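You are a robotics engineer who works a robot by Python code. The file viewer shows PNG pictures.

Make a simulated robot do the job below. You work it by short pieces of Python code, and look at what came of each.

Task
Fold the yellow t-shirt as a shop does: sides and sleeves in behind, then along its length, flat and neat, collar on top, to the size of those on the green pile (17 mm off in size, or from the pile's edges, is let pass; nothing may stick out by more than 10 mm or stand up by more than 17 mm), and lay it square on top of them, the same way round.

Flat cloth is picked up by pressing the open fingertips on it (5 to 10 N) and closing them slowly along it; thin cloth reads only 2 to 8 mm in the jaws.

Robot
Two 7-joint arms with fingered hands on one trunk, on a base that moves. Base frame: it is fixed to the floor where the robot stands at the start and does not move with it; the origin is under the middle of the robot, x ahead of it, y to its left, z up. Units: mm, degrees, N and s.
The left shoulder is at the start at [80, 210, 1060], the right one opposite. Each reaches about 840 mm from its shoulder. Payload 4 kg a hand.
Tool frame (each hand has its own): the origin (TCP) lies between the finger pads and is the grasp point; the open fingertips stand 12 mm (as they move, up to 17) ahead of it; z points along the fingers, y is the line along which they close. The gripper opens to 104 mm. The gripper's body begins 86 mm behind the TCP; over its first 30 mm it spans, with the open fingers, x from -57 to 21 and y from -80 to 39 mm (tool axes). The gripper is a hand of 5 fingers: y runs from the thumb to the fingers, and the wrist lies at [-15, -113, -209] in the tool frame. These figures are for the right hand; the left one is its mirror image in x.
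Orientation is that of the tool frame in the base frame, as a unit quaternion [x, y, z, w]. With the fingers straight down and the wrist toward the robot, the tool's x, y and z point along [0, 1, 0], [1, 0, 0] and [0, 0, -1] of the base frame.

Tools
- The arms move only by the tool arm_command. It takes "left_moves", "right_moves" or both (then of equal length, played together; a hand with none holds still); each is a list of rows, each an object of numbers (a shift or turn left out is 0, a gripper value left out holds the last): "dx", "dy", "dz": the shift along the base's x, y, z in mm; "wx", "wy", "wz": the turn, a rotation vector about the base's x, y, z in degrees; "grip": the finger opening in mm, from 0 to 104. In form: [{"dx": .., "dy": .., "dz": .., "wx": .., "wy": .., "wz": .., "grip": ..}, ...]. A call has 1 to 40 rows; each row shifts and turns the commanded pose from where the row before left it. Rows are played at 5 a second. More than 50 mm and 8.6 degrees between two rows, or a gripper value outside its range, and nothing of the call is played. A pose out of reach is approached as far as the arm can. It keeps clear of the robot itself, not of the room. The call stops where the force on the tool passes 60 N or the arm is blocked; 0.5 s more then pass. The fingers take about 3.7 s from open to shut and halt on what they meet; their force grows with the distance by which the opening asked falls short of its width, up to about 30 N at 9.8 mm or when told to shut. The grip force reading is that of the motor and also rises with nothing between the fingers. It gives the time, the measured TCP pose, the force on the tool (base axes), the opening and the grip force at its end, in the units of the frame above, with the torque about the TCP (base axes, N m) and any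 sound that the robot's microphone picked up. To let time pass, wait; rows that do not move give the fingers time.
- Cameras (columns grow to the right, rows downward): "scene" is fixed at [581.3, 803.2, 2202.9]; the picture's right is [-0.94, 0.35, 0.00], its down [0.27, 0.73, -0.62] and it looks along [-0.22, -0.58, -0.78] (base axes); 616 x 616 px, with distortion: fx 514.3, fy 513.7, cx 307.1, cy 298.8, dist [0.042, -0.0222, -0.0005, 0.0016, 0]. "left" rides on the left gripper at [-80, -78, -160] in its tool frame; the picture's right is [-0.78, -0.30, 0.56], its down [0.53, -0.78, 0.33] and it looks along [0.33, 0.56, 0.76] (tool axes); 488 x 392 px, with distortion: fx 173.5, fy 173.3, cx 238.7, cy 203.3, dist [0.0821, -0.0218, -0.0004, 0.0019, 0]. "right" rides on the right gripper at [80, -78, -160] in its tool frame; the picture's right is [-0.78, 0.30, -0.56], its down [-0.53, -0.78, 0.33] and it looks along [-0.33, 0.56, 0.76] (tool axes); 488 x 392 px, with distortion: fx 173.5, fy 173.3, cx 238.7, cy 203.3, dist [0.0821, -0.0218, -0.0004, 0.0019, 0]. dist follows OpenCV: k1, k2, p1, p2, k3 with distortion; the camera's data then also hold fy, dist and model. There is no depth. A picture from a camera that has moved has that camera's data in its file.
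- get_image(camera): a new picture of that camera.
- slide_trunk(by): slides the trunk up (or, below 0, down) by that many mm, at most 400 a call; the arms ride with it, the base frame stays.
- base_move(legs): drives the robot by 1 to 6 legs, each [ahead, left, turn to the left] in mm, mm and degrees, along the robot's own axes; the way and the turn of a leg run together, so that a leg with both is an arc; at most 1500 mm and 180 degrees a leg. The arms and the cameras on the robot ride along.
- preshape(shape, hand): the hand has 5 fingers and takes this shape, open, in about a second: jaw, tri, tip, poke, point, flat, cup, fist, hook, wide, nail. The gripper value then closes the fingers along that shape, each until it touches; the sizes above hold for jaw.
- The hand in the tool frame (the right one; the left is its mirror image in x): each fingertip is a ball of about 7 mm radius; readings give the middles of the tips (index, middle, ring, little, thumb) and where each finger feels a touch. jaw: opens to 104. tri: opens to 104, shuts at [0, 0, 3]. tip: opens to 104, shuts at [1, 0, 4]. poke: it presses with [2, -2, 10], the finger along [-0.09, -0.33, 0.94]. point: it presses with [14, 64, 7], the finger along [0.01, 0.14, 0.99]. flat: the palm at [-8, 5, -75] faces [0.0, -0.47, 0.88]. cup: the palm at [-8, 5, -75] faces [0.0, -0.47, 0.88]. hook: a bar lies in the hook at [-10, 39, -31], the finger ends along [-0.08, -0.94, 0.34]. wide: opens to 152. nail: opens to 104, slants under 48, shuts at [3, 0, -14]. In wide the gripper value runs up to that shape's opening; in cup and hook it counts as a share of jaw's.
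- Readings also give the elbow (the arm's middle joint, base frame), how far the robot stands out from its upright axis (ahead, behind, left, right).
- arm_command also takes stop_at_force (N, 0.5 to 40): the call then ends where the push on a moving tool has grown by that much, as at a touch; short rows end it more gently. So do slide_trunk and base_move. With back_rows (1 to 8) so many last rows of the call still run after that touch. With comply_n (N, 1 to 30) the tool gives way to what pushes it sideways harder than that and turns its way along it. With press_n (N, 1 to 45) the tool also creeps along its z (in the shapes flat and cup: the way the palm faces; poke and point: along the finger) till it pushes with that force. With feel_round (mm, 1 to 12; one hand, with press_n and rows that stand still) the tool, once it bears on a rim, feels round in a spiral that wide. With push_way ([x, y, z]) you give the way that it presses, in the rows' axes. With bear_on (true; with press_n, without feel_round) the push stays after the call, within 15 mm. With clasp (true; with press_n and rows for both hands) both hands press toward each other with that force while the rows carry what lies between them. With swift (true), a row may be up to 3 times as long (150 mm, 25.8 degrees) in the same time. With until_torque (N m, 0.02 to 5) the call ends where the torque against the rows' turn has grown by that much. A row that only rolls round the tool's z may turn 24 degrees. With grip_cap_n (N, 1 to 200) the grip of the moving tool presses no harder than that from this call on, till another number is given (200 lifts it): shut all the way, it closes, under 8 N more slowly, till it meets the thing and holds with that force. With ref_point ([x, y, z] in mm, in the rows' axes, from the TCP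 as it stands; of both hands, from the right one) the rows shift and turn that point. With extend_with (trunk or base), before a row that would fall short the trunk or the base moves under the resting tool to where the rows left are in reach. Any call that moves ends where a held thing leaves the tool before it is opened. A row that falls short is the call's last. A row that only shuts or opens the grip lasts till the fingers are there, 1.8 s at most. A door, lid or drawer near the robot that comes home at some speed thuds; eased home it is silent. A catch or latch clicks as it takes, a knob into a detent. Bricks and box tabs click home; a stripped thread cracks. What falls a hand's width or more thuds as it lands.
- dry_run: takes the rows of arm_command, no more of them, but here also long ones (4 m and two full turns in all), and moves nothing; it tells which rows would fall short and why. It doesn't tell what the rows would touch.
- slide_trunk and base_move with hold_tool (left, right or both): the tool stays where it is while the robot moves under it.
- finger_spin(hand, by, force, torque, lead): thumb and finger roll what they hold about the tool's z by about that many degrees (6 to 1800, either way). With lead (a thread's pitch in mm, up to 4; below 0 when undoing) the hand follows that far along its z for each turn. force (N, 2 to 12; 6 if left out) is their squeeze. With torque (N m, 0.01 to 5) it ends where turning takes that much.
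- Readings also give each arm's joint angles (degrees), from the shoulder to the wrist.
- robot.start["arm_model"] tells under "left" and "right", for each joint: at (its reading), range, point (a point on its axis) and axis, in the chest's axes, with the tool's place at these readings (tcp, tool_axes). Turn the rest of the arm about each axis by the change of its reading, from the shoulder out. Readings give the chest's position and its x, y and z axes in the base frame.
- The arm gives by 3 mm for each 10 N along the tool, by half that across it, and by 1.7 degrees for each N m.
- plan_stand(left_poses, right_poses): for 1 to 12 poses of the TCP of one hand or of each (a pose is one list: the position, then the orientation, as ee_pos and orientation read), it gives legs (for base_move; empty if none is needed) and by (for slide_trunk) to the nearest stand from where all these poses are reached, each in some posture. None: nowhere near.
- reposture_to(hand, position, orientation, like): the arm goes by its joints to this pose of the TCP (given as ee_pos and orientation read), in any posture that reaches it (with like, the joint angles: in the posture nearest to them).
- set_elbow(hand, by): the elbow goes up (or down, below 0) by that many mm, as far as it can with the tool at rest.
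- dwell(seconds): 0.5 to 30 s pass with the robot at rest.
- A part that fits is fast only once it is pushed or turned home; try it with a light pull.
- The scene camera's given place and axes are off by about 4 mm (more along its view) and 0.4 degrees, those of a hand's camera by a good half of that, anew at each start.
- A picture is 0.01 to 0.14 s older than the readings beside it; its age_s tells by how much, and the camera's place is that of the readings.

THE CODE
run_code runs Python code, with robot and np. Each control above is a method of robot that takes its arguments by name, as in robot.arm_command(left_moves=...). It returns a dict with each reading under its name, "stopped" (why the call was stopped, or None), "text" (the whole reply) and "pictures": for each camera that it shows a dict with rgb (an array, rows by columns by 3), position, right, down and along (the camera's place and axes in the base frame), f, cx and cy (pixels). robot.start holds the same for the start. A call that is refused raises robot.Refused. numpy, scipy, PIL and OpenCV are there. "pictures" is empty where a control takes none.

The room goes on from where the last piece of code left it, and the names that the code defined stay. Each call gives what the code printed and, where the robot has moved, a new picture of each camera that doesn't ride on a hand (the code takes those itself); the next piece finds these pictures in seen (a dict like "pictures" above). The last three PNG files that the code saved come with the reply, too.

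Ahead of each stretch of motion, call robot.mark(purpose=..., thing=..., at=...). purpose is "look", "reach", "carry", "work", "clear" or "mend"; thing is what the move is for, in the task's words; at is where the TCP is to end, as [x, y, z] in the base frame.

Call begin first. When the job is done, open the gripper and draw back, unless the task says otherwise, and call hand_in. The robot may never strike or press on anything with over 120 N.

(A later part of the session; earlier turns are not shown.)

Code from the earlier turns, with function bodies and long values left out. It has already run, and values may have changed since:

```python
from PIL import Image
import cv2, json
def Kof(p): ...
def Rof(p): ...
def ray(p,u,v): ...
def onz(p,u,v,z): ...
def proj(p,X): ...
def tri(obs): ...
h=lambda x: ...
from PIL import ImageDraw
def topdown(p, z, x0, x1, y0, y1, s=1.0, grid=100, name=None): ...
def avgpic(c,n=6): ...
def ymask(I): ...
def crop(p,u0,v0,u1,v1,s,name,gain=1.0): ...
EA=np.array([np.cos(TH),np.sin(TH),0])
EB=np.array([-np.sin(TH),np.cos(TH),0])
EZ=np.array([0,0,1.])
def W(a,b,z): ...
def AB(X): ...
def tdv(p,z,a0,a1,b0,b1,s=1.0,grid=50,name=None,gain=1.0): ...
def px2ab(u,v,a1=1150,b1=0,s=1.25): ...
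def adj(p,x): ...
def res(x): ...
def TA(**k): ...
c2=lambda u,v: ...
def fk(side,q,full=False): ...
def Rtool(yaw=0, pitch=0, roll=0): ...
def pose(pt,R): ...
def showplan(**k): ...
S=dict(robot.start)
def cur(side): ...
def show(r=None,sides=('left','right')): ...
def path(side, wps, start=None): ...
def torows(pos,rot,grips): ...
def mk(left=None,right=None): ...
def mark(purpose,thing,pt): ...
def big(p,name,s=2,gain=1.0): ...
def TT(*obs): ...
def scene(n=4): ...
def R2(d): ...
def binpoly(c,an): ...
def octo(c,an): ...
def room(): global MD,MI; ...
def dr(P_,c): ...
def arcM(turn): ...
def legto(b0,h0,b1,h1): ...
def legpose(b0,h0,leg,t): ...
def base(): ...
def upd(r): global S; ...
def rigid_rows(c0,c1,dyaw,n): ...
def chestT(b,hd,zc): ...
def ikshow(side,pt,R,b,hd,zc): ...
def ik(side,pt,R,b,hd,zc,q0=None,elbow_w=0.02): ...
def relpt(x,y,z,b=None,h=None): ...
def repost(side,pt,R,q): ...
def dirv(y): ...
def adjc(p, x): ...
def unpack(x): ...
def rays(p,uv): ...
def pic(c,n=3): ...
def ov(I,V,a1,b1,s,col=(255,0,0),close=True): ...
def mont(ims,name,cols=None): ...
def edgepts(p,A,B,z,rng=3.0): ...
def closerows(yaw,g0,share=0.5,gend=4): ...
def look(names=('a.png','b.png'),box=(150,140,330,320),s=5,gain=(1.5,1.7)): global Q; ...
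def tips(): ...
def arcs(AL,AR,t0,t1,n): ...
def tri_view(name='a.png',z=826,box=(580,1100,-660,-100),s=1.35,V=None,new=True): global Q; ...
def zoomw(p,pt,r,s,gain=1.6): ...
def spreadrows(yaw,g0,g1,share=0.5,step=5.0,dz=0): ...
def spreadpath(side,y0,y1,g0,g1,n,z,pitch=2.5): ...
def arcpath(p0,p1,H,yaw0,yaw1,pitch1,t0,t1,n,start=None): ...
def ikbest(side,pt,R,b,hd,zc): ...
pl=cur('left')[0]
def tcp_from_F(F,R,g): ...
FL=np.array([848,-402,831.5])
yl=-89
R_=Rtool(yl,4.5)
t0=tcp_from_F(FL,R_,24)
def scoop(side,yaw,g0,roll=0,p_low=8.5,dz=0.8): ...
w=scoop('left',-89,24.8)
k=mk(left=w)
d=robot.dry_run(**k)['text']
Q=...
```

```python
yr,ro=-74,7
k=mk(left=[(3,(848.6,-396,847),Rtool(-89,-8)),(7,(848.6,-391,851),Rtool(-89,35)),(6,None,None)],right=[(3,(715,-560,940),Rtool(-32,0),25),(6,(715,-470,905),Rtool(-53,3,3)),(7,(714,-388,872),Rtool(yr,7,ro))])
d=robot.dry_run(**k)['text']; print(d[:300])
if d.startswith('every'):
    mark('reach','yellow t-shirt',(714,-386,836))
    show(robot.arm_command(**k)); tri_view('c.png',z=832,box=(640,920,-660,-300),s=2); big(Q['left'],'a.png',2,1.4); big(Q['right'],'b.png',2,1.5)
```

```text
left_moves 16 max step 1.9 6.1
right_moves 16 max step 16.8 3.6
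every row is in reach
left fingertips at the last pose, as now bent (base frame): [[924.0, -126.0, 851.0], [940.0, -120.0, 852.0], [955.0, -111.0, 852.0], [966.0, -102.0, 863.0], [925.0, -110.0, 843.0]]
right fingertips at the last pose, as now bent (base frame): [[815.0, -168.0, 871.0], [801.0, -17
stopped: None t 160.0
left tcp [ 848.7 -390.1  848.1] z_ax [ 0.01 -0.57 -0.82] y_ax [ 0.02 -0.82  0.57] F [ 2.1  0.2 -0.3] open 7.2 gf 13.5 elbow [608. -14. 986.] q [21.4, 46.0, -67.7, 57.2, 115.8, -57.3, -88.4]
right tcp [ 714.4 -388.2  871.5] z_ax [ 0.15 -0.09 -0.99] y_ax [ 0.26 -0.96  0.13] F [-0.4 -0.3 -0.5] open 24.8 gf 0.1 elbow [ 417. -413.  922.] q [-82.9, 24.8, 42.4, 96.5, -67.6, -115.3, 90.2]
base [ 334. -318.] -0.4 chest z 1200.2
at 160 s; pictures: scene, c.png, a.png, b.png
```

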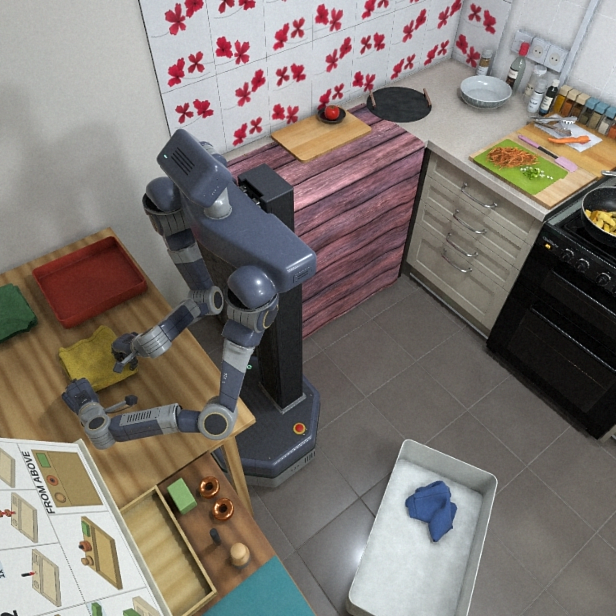

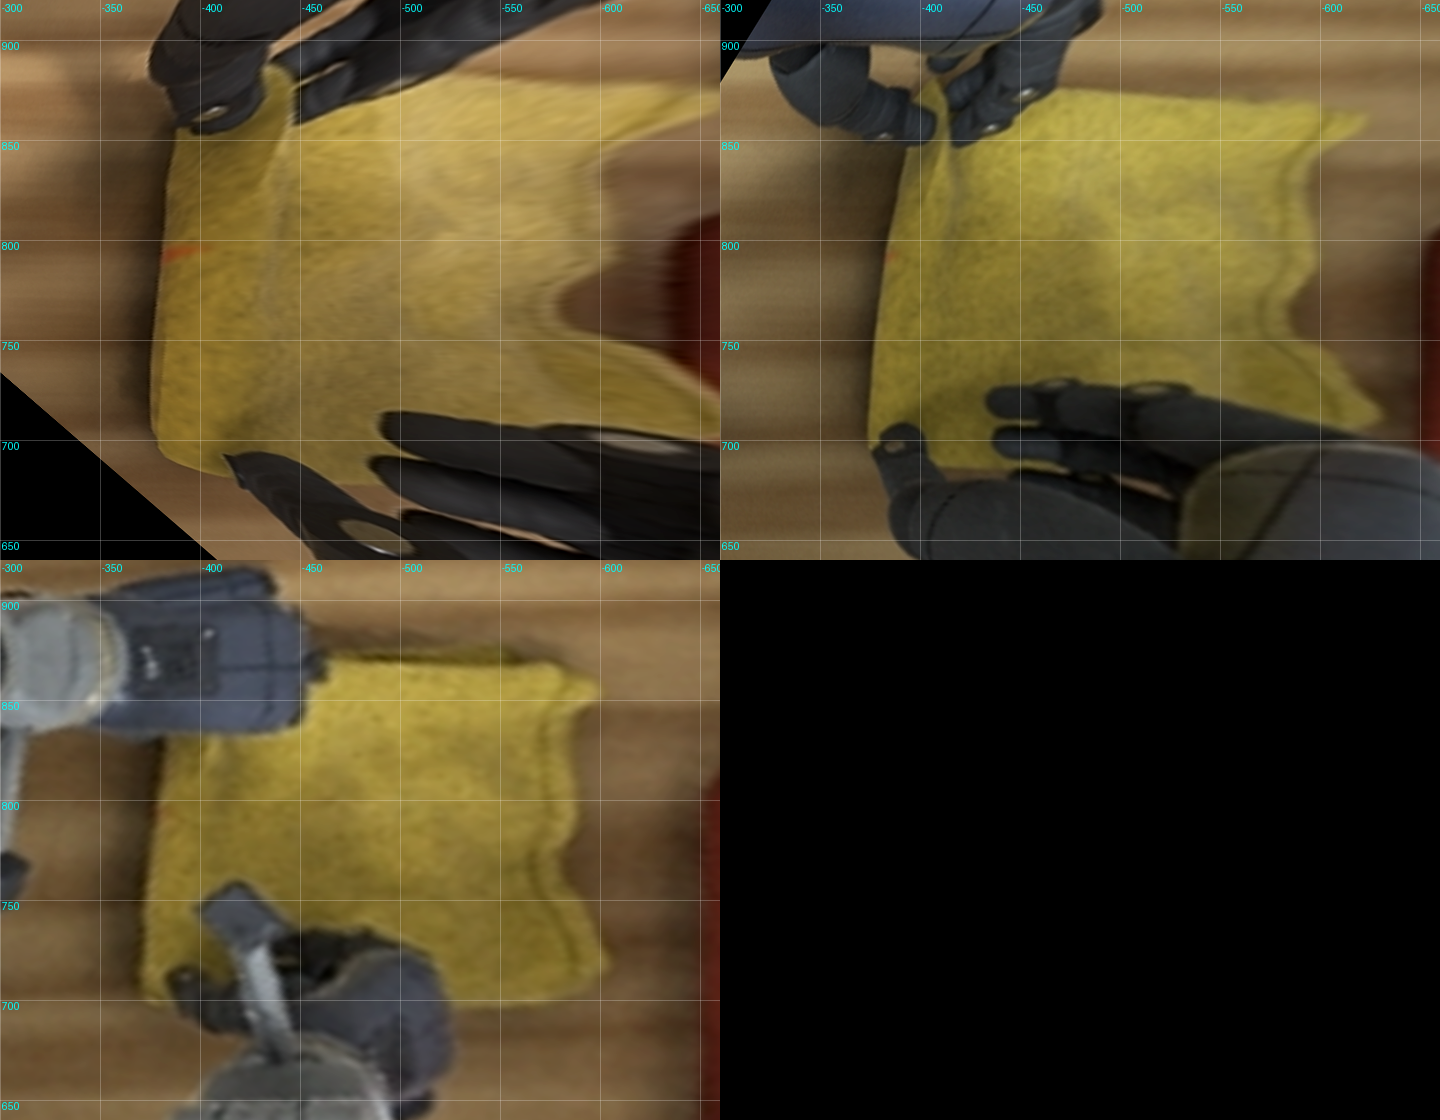

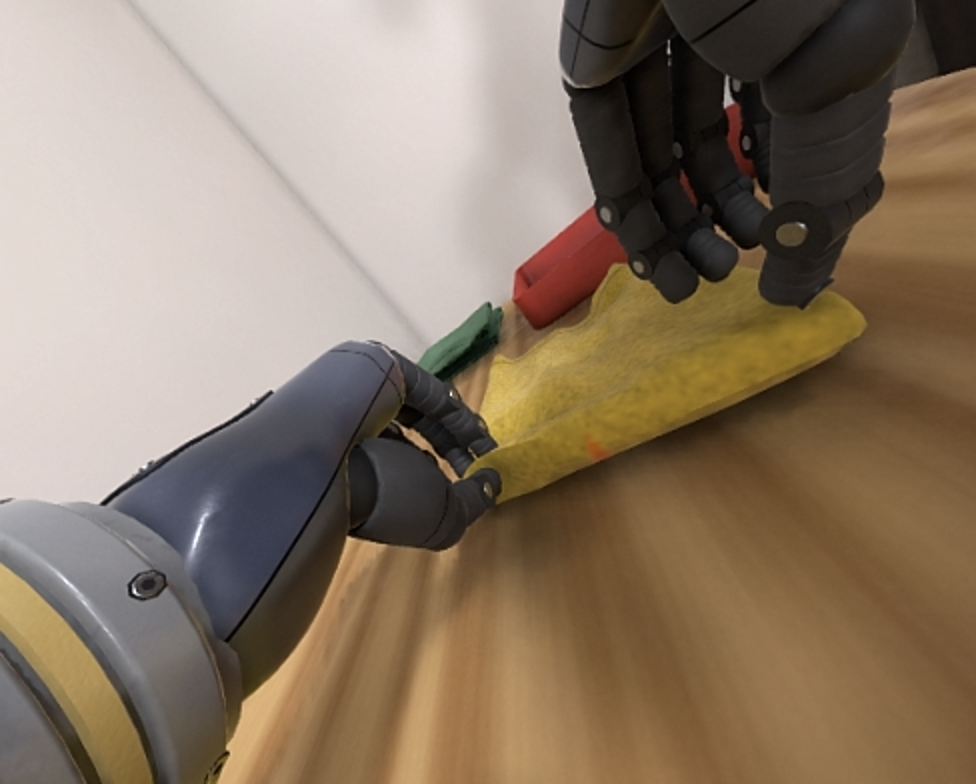

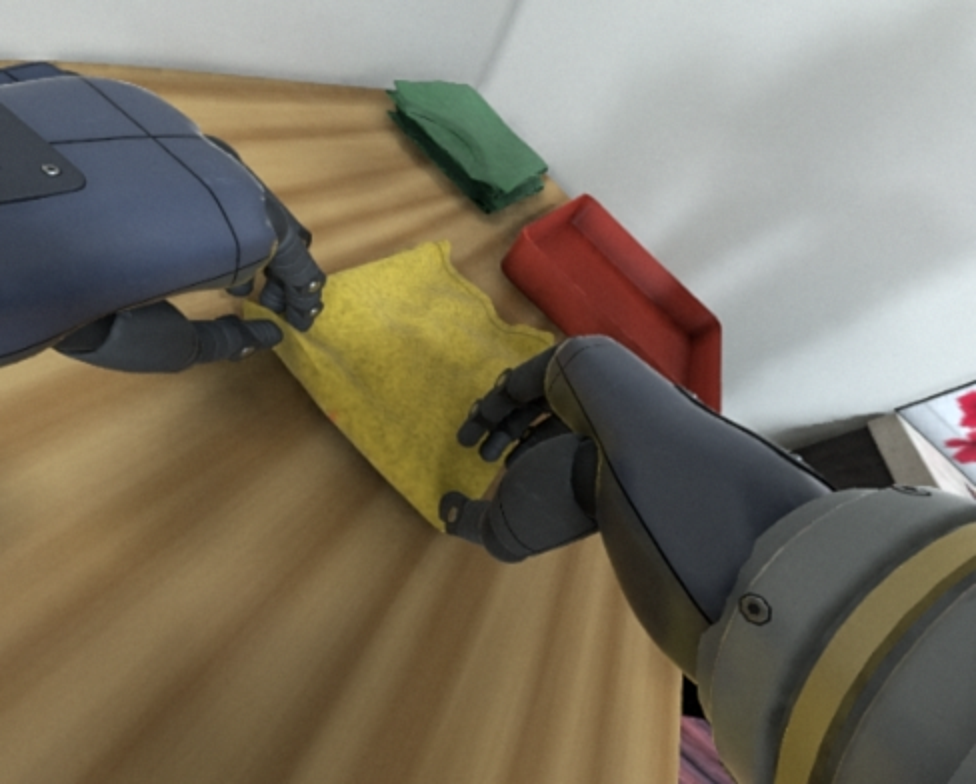

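```python
def test(left,right):
    k=mk(left=left,right=right); t=robot.dry_run(**k)['text']; print(t.split('left fingertips')[0][:600]); 
base_l=[(9,None,None)]; base_r=[(4,(714,-384,836),Rtool(yr,8,ro)),(5,(717,-395,842),Rtool(yr,-25,ro))]
test(base_l,base_r)
for (pl_,pr_,zz,bb) in [(20,-12,960,-420),(20,-12,1065,-470),(35,5,1065,-470),(10,-20,1065,-520)]:
    print(pl_,pr_,zz,bb)
    test(base_l+[(12,(852,bb,zz),Rtool(-89,pl_))],base_r+[(12,(720,bb,zz),Rtool(yr,pr_,ro))])
```

```text
left_moves 9 max step 0.0 0.0
right_moves 9 max step 13.2 6.6
every row is in reach

20 -12 960 -420
left_moves 21 max step 15.0 1.2
right_moves 21 max step 15.7 6.6
every row is in reach

20 -12 1065 -470
left_moves 21 max step 30.0 1.2
right_moves 21 max step 31.4 6.6
every row is in reach

35 5 1065 -470
left_moves 21 max step 30.0 0.0
right_moves 21 max step 31.4 6.6
every row is in reach

10 -20 1065 -520
left_moves 21 max step 32.8 2.1
right_moves 21 max step 34.1 6.6
every row is in reach
at 160 s; pictures: scene
```

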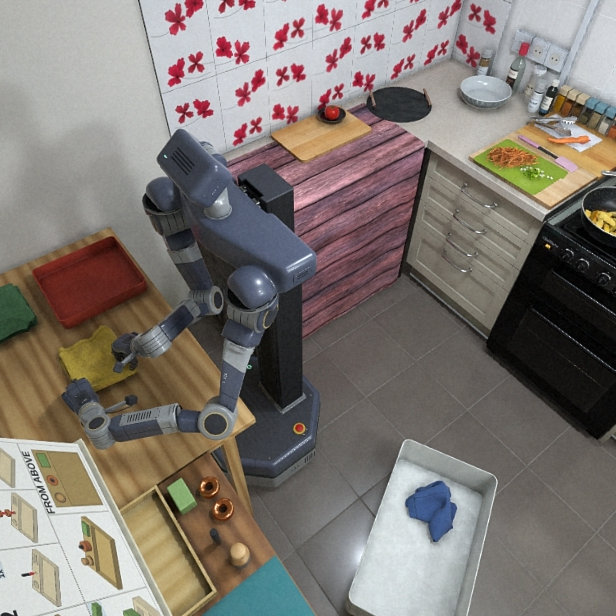

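```python
def eq(pt,yaw,pit,roll,B,hB):
    bA,hA=base(); q=bA+R2(hA-hB)@(np.array(pt[:2])-B); return (q[0],q[1],pt[2]),Rtool(yaw+hA-hB,pit,roll)
B=np.array([430,-505.])
for hB,pL,pR in[(-45,10,-18),(-50,5,-20)]:
    L=[(3,None,None),(5,(852,-430,1065),Rtool(-89,15))]; Rr=[(1,(714,-384,836),Rtool(yr,8,ro)),(2,(717,-395,842),Rtool(yr,-25,ro)),(5,(720,-430,1065),Rtool(yr,-15,ro))]
    for hh in(-15,-30,hB):
        L.append((3,*eq((948,-617,1065),-89,15,0,B,hh))); Rr.append((3,*eq((816,-617,1065),yr,-15,ro,B,hh)))
    for (a_,b_,z_) in[(1020,-650,1075),(1026,-790,1010),(1033,-915,875)]:
        L.append((4,*eq((a_,b_,z_),-87,pL,0,B,hB))); Rr.append((4,*eq((a_-132,b_-5,z_),yr,pR,ro,B,hB)))
    test(L,Rr)
```

```text
left_moves 29 max step 65.3 5.0
right_moves 29 max step 65.4 16.5
every row is in reach

left_moves 29 max step 74.7 6.7
right_moves 29 max step 65.4 16.5
every row is in reach
at 160 s; pictures: scene
```

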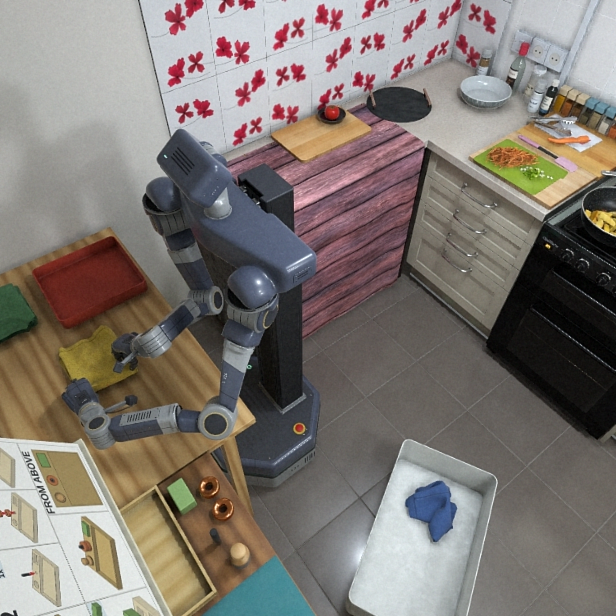

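```python
FR=np.array([722,-401.5,833.2]); R_=Rtool(yr,9.5,ro); t0=tcp_from_F(FR,R_,24.8); print(t0)
mark('reach','yellow t-shirt',t0)
show(robot.arm_command(**mk(right=[(7,t0,R_)])),['right']); tips()
Q={c:pic(c,3) for c in('left','right')}; crop(Q['right'],170,160,310,300,7,'a.png',1.6); crop(Q['left'],270,60,470,240,5,'b.png',1.6)
```

```text
[ 716.55574612 -382.72600742  833.67676229]
right_moves 7 max step 6.8 0.3
stopped: None t 162.0
right tcp [ 716.8 -383.2  836.2] z_ax [ 0.16 -0.12 -0.98] y_ax [ 0.25 -0.95  0.16] F [-1.3 -0.7  7.9] open 25.6 gf 0.1 elbow [ 408. -418.  920.] q [-86.8, 23.8, 47.2, 90.1, -67.3, -111.0, 97.5]
base [ 334. -318.] -0.4 chest z 1200.2
left [[-6.5, 12.5, 3.7], [10.8, 11.0, 4.2], [28.5, 5.6, 0.2], [42.0, 6.6, -11.8], [-0.7, -4.7, 0.4]] None
right [[6.1, 20.0, 4.2], [-10.3, 19.5, 3.8], [-28.4, 19.9, 0.2], [-43.1, 22.0, -12.3], [-0.3, -21.1, 3.1]] None
at 162 s; pictures: scene, a.png, b.png
```

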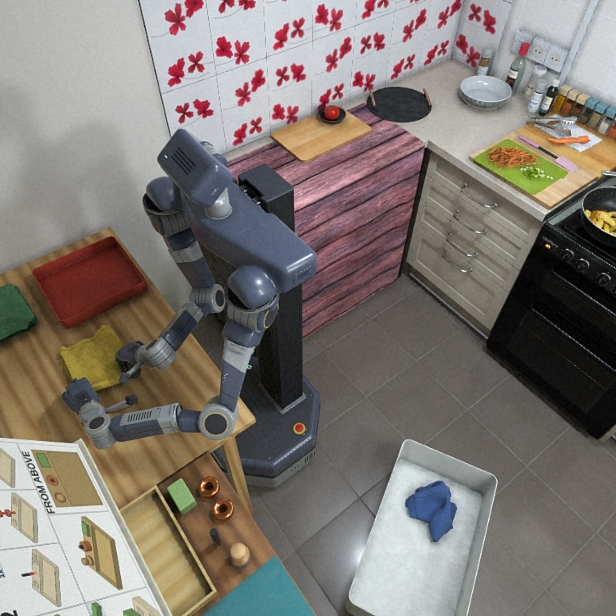

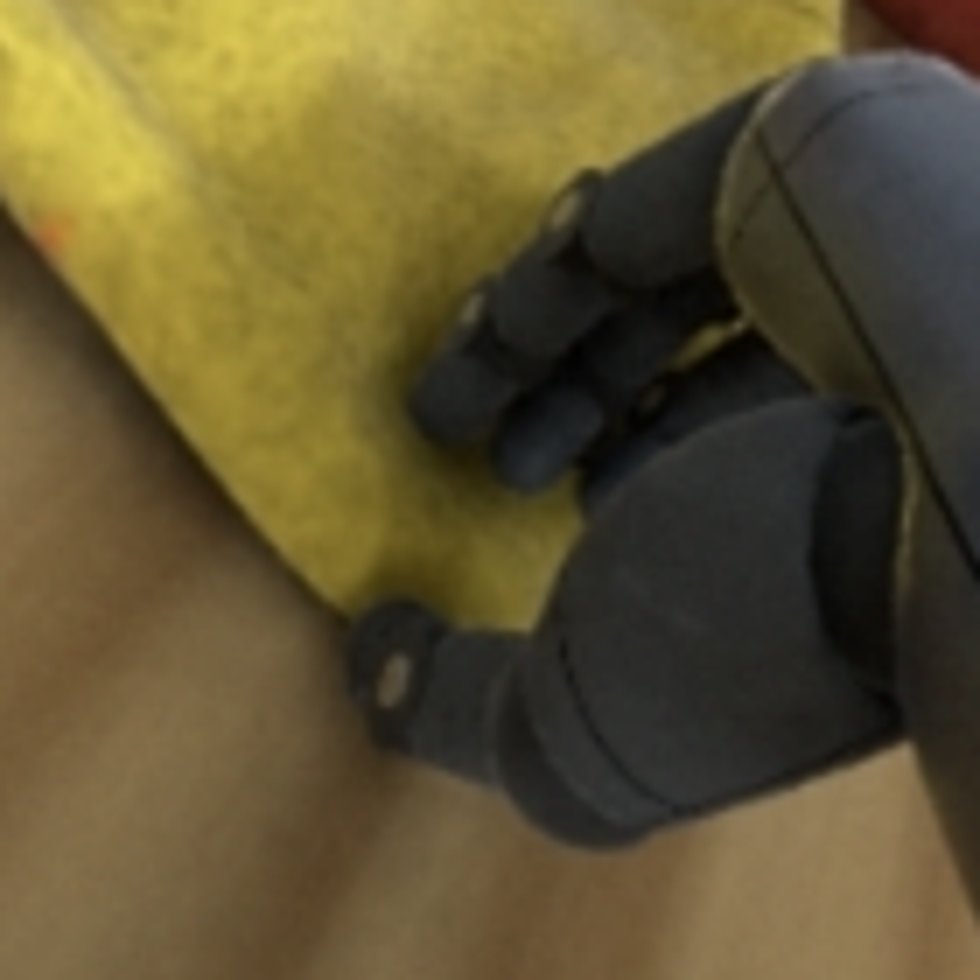

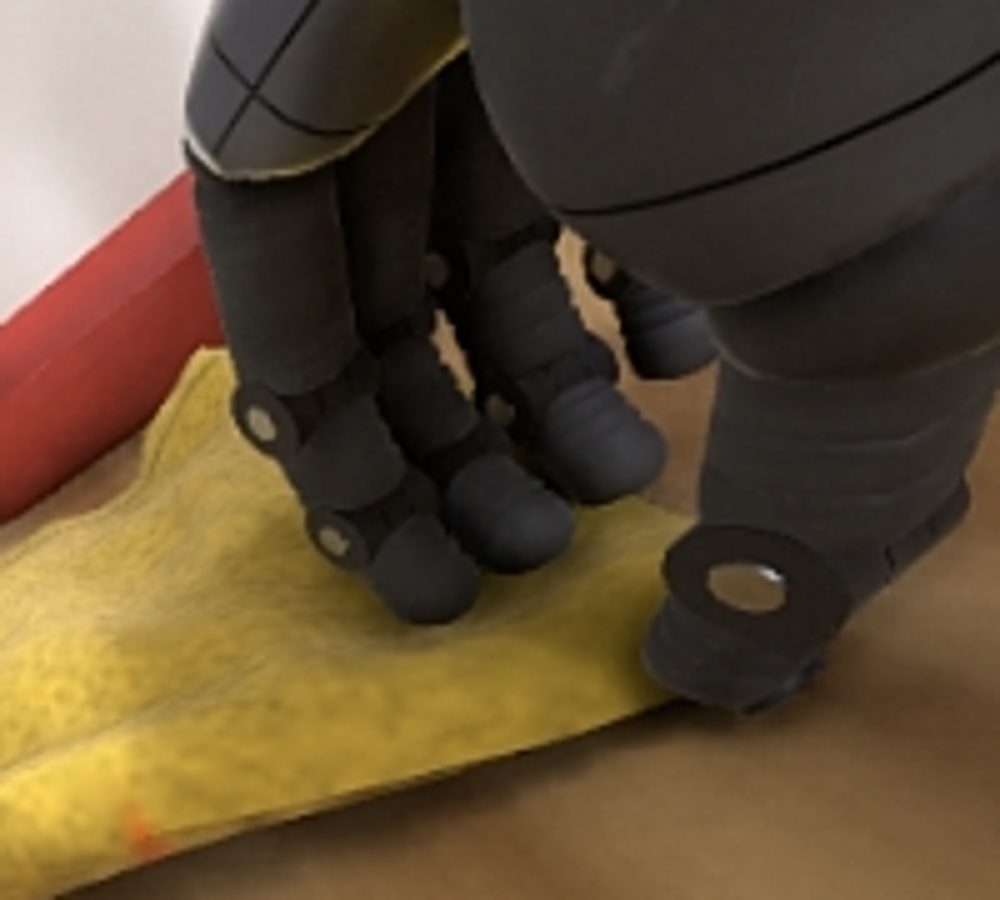

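```python
import inspect
print(S.keys())
print(cur('left'),cur('right'),base())
```

```text
dict_keys(['stopped', 'text', 'time', 'left_ee_pos', 'left_orientation', 'left_wrist_force', 'left_moment', 'left_opening', 'left_finger_force', 'left_shape', 'left_fingertips', 'left_joint angles', 'left_elbow', 'right_ee_pos', 'right_orientation', 'right_wrist_force', 'right_moment', 'right_opening', 'right_finger_force', 'right_shape', 'right_fingertips', 'right_joint angles', 'right_elbow', 'trunk travel left (down, up)', 'robot x, y, heading', 'stands out', 'chest position', 'chest axes', 'pictures', 'arm_model', "left joints allow a turn about the tool's z of", "right joints allow a turn about the tool's z of", 'left_mean force', 'right_mean force', 'right hand out of reach, approached as far as the arm can'])
(array([ 847.85178395, -389.7067647 ,  848.5       ]), array([[ 9.47348792e-01,  2.63761975e-01,  1.81548580e-01],
       [ 3.20202694e-01, -7.79106495e-01, -5.38946476e-01],
       [-7.07908680e-04,  5.68702637e-01, -8.22542892e-01]])) (array([ 716.79273386, -383.17259387,  836.2       ]), array([[ 0.82794088,  0.52597679,  0.19458241],
       [ 0.54647579, -0.83461185, -0.0691901 ],
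       [ 0.1260084 ,  0.16361989, -0.97844285]])) (array([ 334.11874103, -318.22326579]), -0.40000000000000213)
at 162 s; pictures: none, as the robot has not moved
```

```python
mark('reach','yellow t-shirt (near corner of the fold edge)',(719,-392,845))
w=scoop('right',yr,25.6,roll=ro,p_low=9.5,dz=1.0)
print([ (np.round(x[1],1),x[3]) for x in w])
k=mk(right=w)
print(robot.dry_run(**k)['text'][:400])
r=robot.arm_command(**k,grip_cap_n=14); show(r,('left','right'))
look(box=(120,110,360,330),s=4)
```

```text
[(array([ 716.7, -383.2,  837.2]), None), (array([ 717.7, -386.8,  837.8]), 18), (array([ 717.7, -386.8,  838.1]), None), (array([ 717.5, -387.1,  839.9]), None), (array([ 718. , -389.5,  841.4]), 14), (array([ 718. , -390.1,  842.8]), None), (array([ 718.6, -392.6,  843.5]), 10), (array([ 718.7, -393.3,  844.4]), None), (array([ 719.2, -395.1,  844.4]), 0), (array([ 719.2, -395.1,  844.4]), None), (array([ 719.2, -395.1,  844.4]), None), (array([ 719.2, -395.1,  844.4]), None)]
right_moves 12 max step 3.8 6.5
every row is in reach
right fingertips at the last pose, as now bent (base frame): [[820.0, -168.0, 831.0], [806.0, -177.0, 829.0], [793.0, -188.0, 830.0], [783.0, -203.0, 838.0], [793.0, -142.0, 848.0]]
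stopped: None t 164.9
left tcp [ 848.1 -389.9  848.4] z_ax [ 0.01 -0.57 -0.82] y_ax [ 0.02 -0.82  0.57] F [ 2.2 -0.4 -0.8] open 7.2 gf 14.2 elbow [607. -13. 986.] q [21.6, 46.0, -67.7, 57.3, 115.7, -57.3, -88.3]
right tcp [ 720.  -395.5  843.2] z_ax [-0.01  0.44 -0.9 ] y_ax [ 0.3  -0.86 -0.42] F [ 0.3 -3.4  4.7] open 7.9 gf 14.0 elbow [ 418. -422.  919.] q [-79.5, 22.0, 62.2, 109.6, -33.7, -109.2, 77.8]
base [ 334. -318.] -0.4 chest z 1200.3
at 165 s; pictures: scene, a.png, b.png
```

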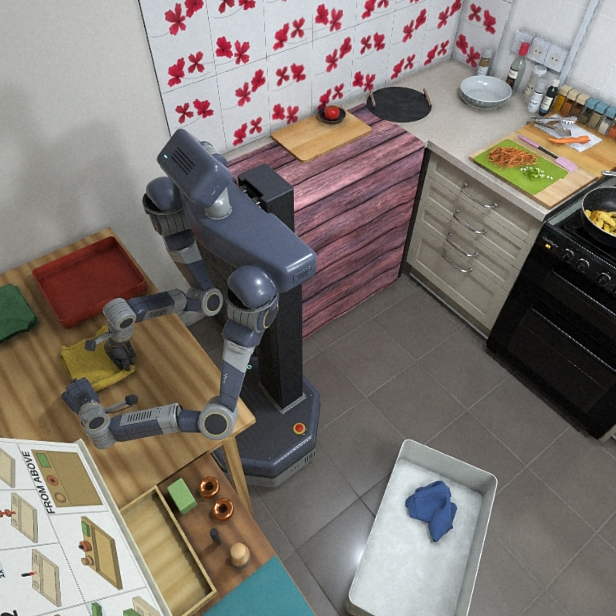

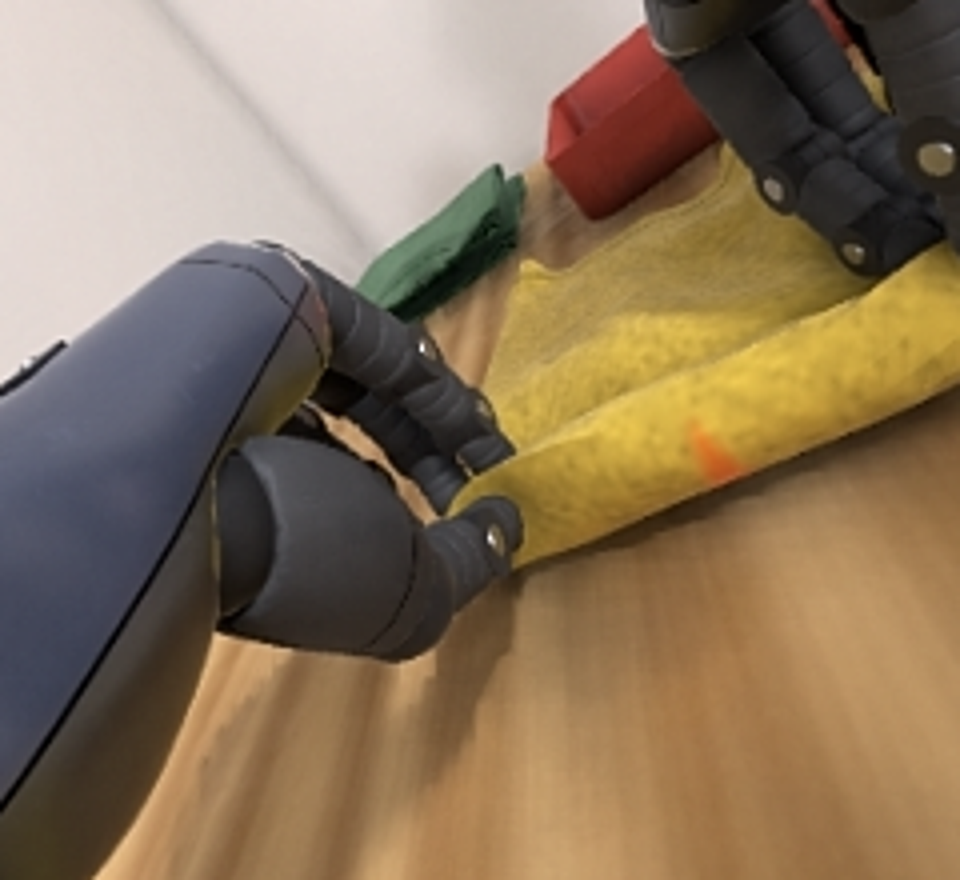

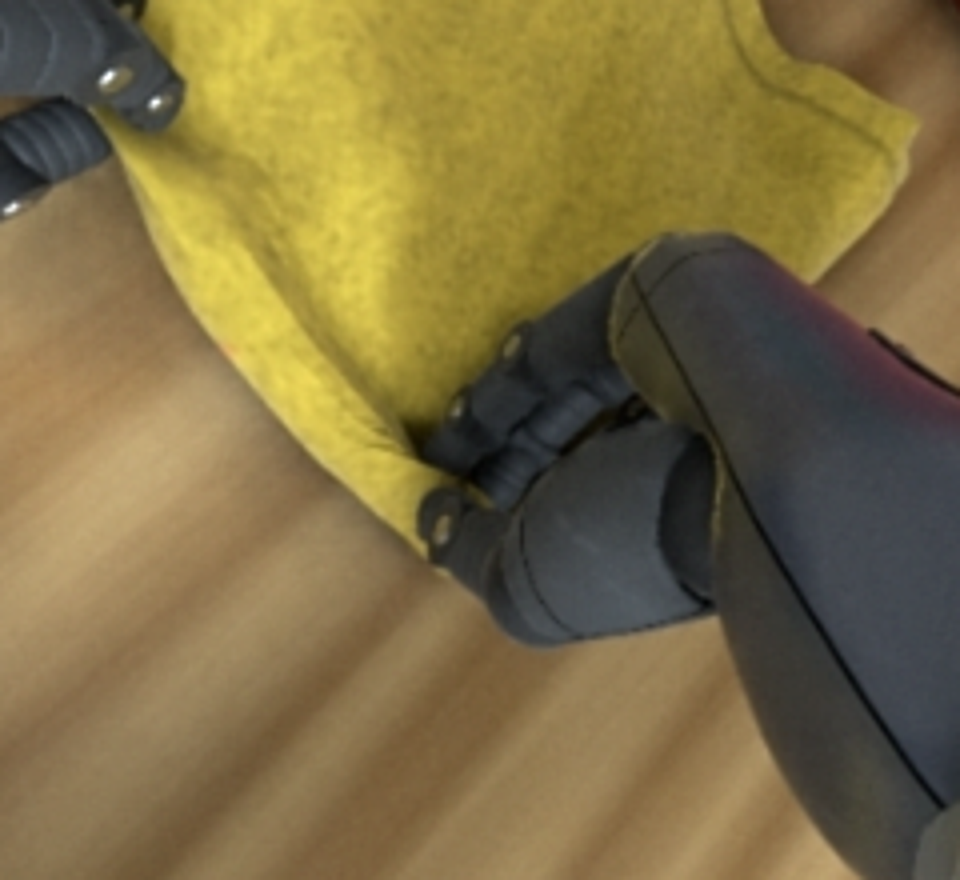

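```python
L=[(3,(849,-402,905),Rtool(-88,28,0)),(4,(851,-425,1010),Rtool(-87,18,0)),(3,(851,-432,1075),Rtool(-87,13,0))]
Rr=[(3,(720,-406,902),Rtool(-74,-22,5)),(4,(720,-428,1008),Rtool(-74,-18,2)),(3,(720,-436,1075),Rtool(-74,-16,0))]
test(L,Rr)
```

```text
left_moves 10 max step 28.5 2.5
right_moves 10 max step 28.6 1.2
every row is in reach

at 168 s; pictures: scene
```

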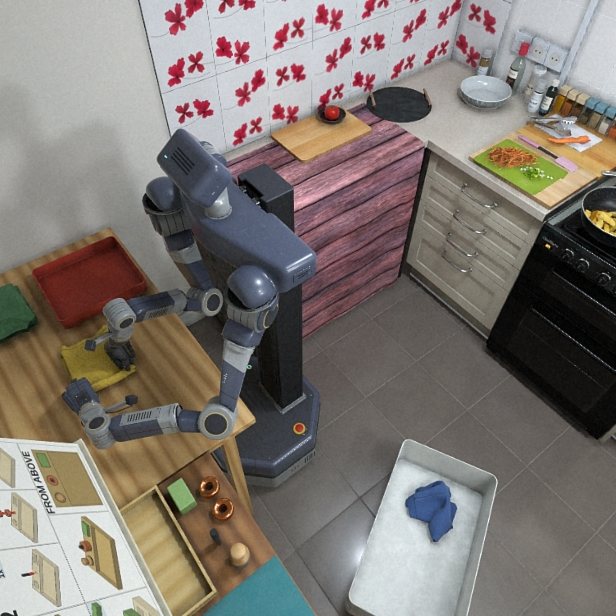

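```python
mark('carry','yellow t-shirt',(786,-434,1075))
L=[(4,(849,-402,905),Rtool(-88,28,0)),(5,(851,-425,1010),Rtool(-87,18,0)),(4,(851,-432,1078),Rtool(-87,13,0))]
Rr=[(4,(720,-406,902),Rtool(-74,-22,5)),(5,(720,-428,1008),Rtool(-74,-18,2)),(4,(720,-436,1078),Rtool(-74,-16,0))]
r=robot.arm_command(**mk(left=L,right=Rr)); show(r,('left','right'))
look(box=None)
```

```text
left_moves 13 max step 23.2 2.0
right_moves 13 max step 23.2 1.0
stopped: None t 171.0
left tcp [ 851.1 -432.3 1078.2] z_ax [ 0.01 -0.23 -0.97] y_ax [ 0.05 -0.97  0.23] F [-0.6  0.2 -2.2] open 6.8 gf 14.4 elbow [ 707.  -27. 1171.] q [12.2, 85.6, -71.1, 69.3, 105.9, -63.1, -35.0]
right tcp [ 720.3 -435.4 1077.5] z_ax [-0.08  0.27 -0.96] y_ax [ 0.26 -0.92 -0.28] F [ 0.2 -1.2  0.6] open 7.2 gf 13.9 elbow [ 480. -236. 1160.] q [-74.6, 84.2, 60.0, 107.3, -107.3, -104.0, 36.4]
base [ 334. -318.] -0.4 chest z 1200.7
at 171 s; pictures: scene, a.png, b.png
```

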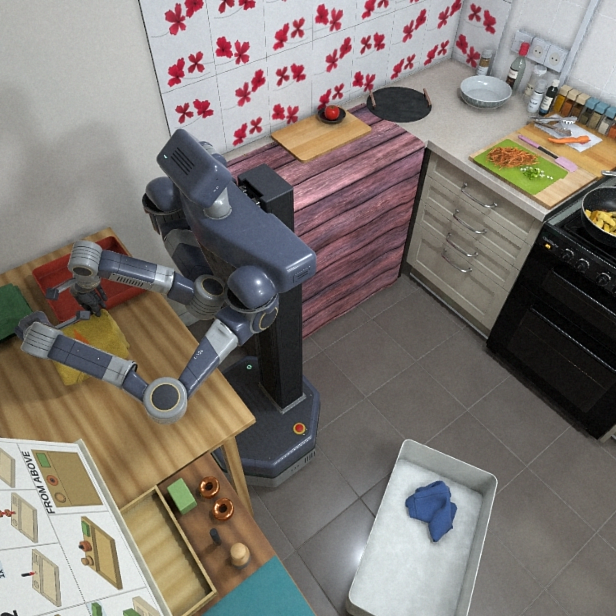

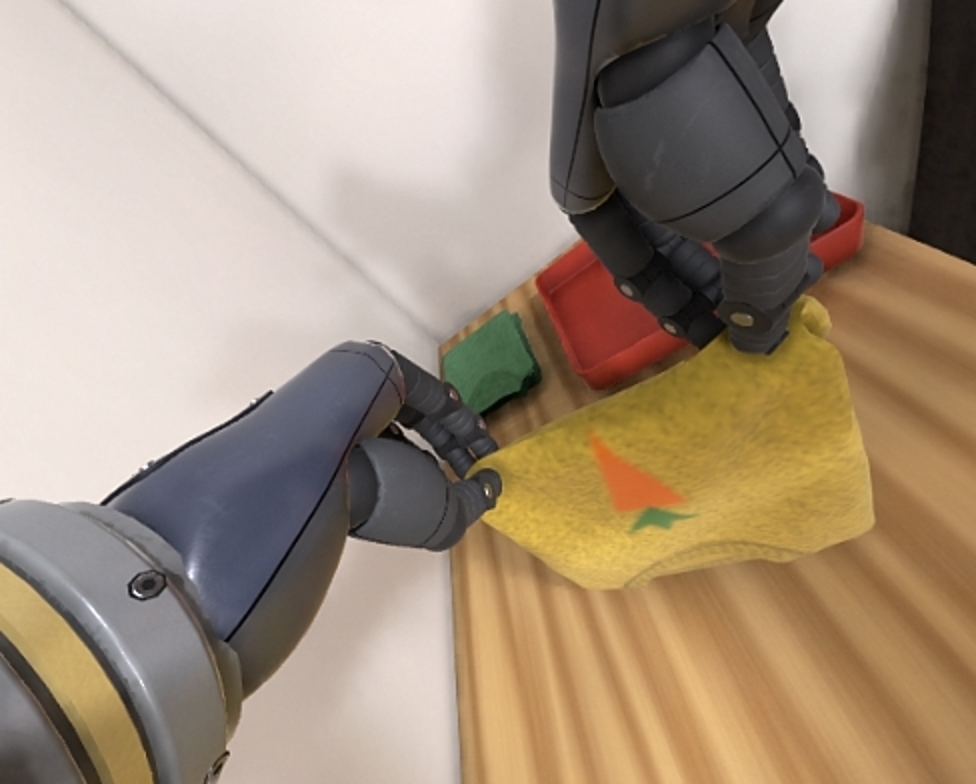

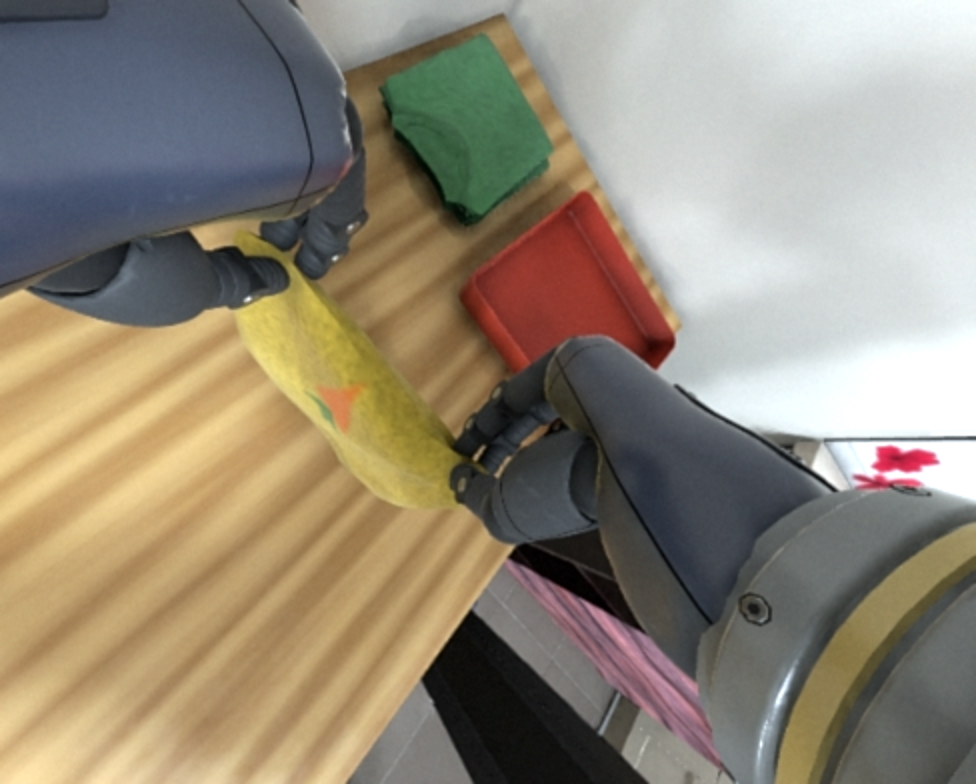

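```python
Q={c:pic(c,4) for c in('left','right','scene')}
QH=Q
I1=tdv(Q['right'],858,820,1100,-980,-660,2.6,grid=20,gain=1.5)
I2=tdv(Q['left'],858,820,1100,-980,-660,2.6,grid=20,gain=1.3)
mont([I1,I2],'a.png',2)
crop(Q['left'],220,130,450,310,5,'b.png',1.2)
crop(Q['scene'],20,270,160,410,6,'c.png',1.2)
for c in Q: print(c,np.round(AB(np.array(Q[c]['position'])),0))
```

```text
left [ 766. -329. 1215.]
right [ 785. -389. 1253.]
scene [ 797.  592. 2208.]
at 172 s; pictures: a.png, b.png, c.png
```

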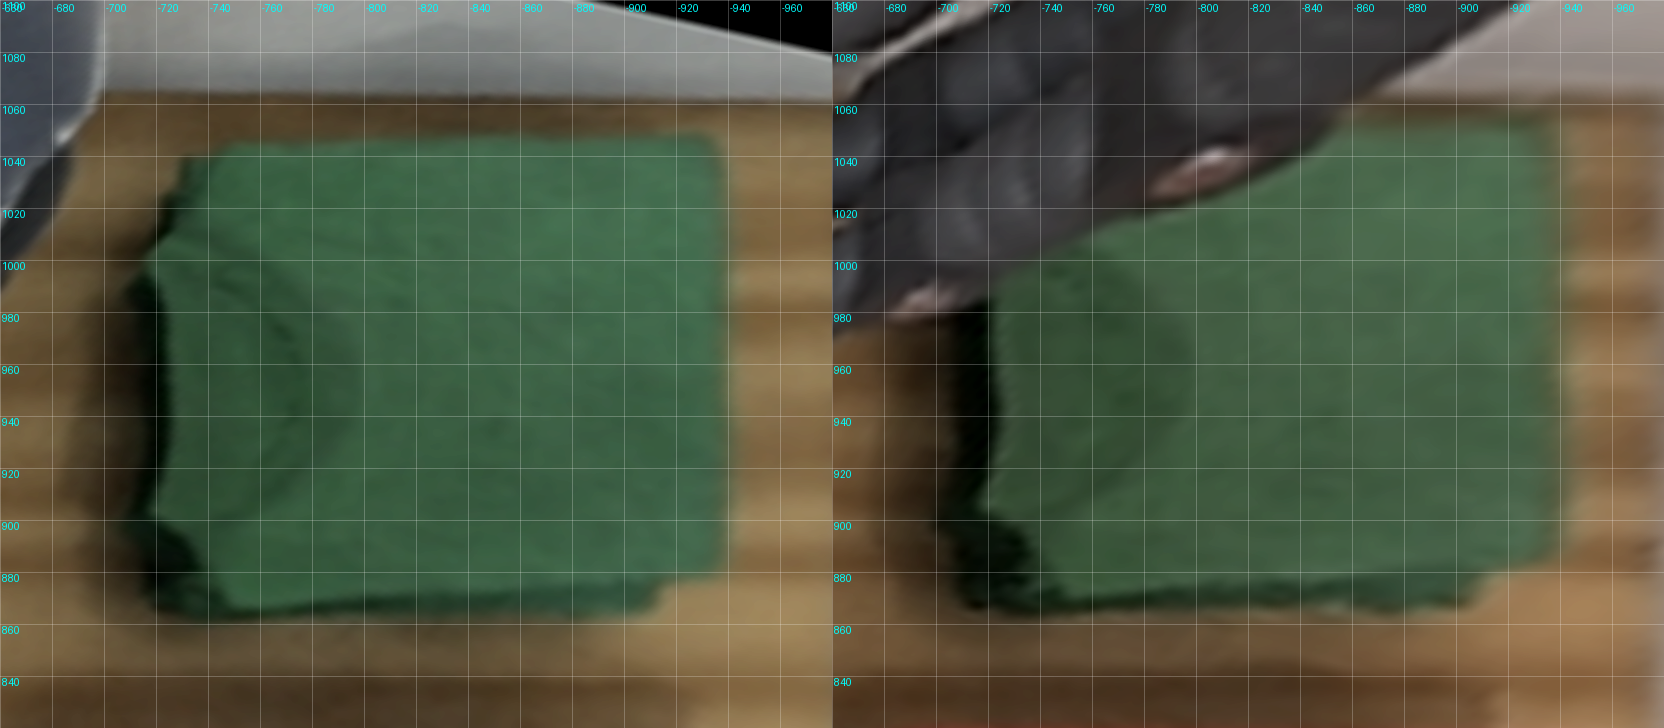

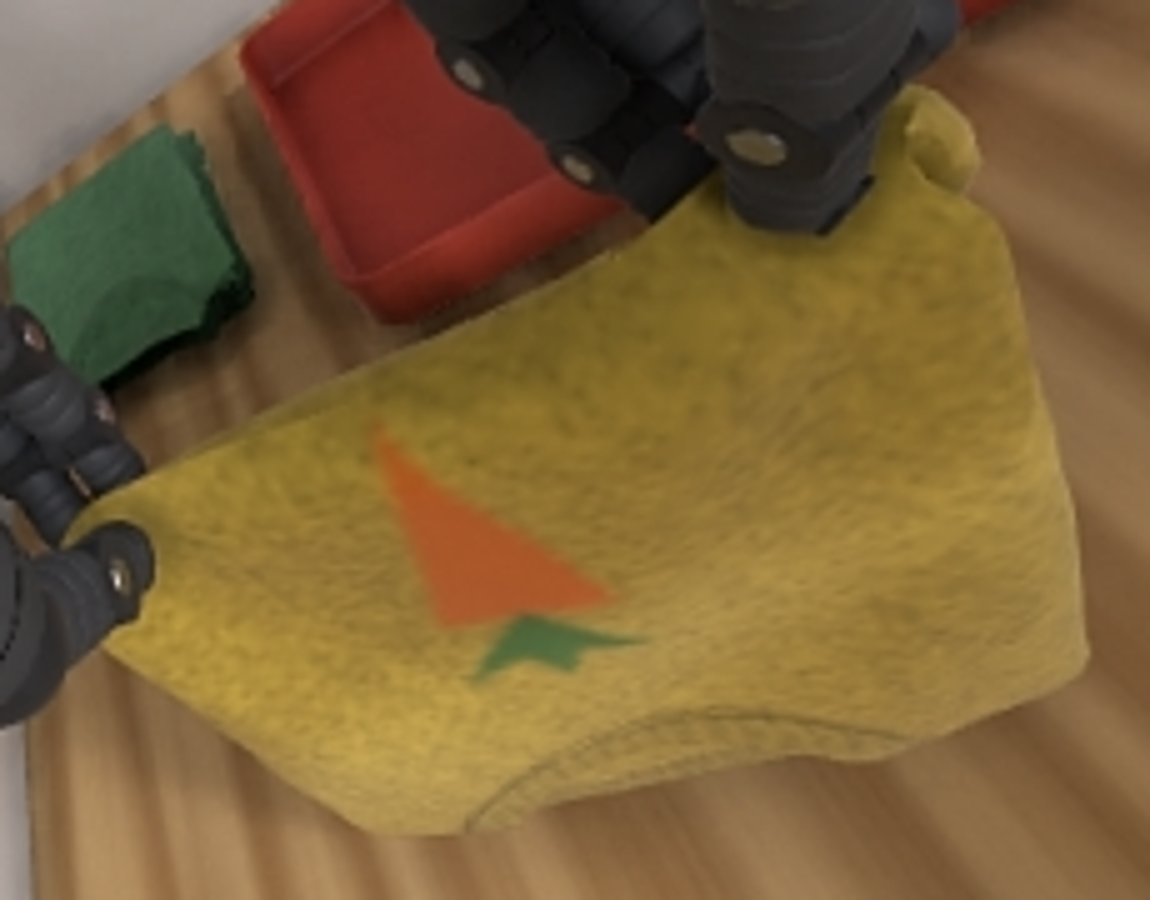

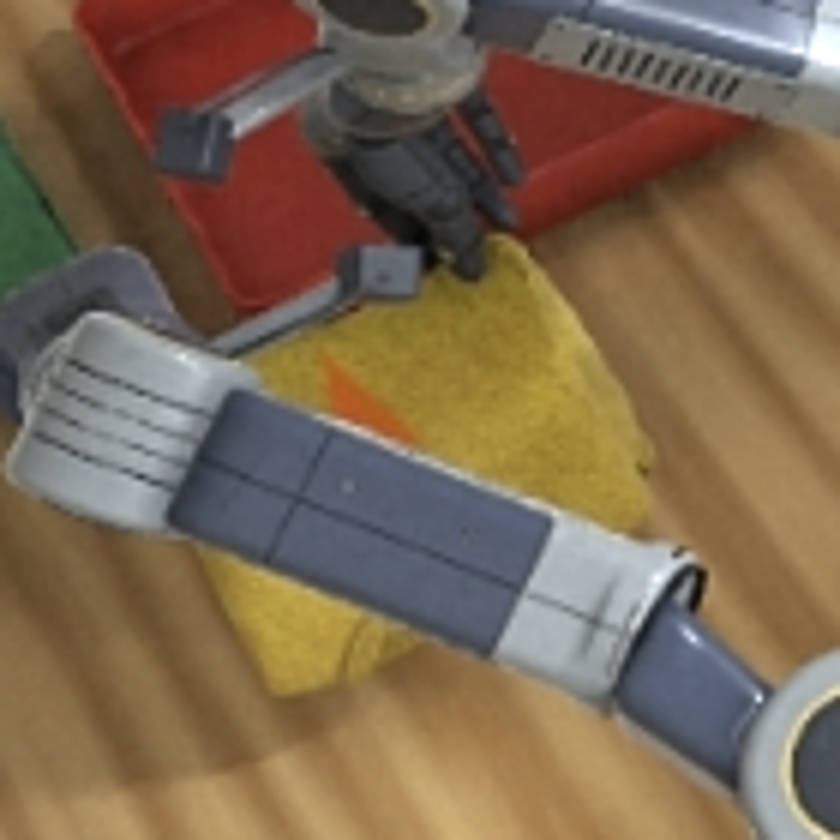

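```python
def T3(*obs):
    X,r=tri([(p,u,v) for p,u,v in obs]); return AB(X).round(0),r
def cp(u0,v0,s,x,y): return (u0+(x+.5)/s-.5,v0+(y+.5)/s-.5)
Lc=lambda x,y:(Q['left'],*cp(220,130,5,x,y)); Sc=lambda x,y:(Q['scene'],*cp(20,270,6,x,y))
print('far bottom',T3(Lc(368,830),Sc(272,695)))
print('carrot tip',T3(Lc(375,422),Sc(325,355)))
print('collar far',T3(Lc(466,832),Sc(343,680)))
print('near side',T3(Lc(1087,665),Sc(645,530)))
crop(Q['right'],100,100,300,290,5,'a.png',1.3)
```

```text
far bottom (array([ 891., -421.,  880.]), [0.9, 0.9])
carrot tip (array([ 794., -443., 1057.]), [2.2, 2.2])
collar far (array([ 861., -414.,  871.]), [0.5, 0.5])
near side (array([ 701., -410.,  868.]), [7.0, 7.0])
at 172 s; pictures: a.png
```

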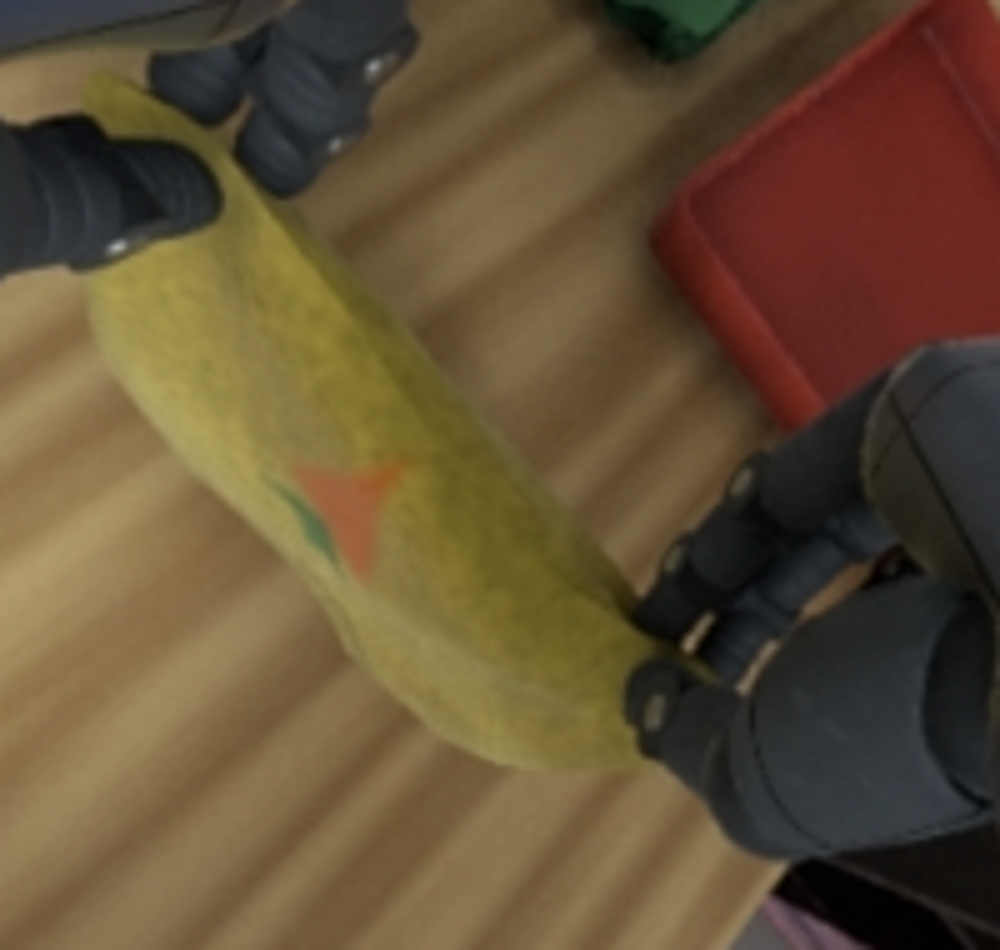

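```python
def vpl(p,b,a0,a1,z0,z1,s=2.0,grid=20,gain=1.2):
    xs=a1-(np.arange(int((a1-a0)*s))+.5)/s; zs=z1-(np.arange(int((z1-z0)*s))+.5)/s
    X,Z=np.meshgrid(xs,zs)
    Pw=X.reshape(-1,1)*EA+b*EB+Z.reshape(-1,1)*EZ
    uv=proj(p,Pw).astype(np.float32)
    im=cv2.remap(p['rgb'],uv[:,0].reshape(X.shape),uv[:,1].reshape(X.shape),cv2.INTER_CUBIC)
    I=Image.fromarray(np.clip(im*float(gain),0,255).astype(np.uint8)); d=ImageDraw.Draw(I,'RGBA')
    for x in range(int(np.ceil(a0/grid)*grid),int(a1)+1,grid):
        d.line([((a1-x)*s,0),((a1-x)*s,I.height)],fill=(255,255,255,60)); d.text(((a1-x)*s+2,2),str(x),fill=(0,255,255,255))
    for z in range(int(np.ceil(z0/grid)*grid),int(z1)+1,grid):
        d.line([(0,(z1-z)*s),(I.width,(z1-z)*s)],fill=(255,255,255,60)); d.text((2,(z1-z)*s),str(z),fill=(0,255,255,255))
    return I
mont([vpl(Q['left'],-425,660,920,830,1130,3),vpl(Q['scene'],-425,660,920,830,1130,3)],'a.png',2)
```

```text
at 172 s; pictures: a.png
```

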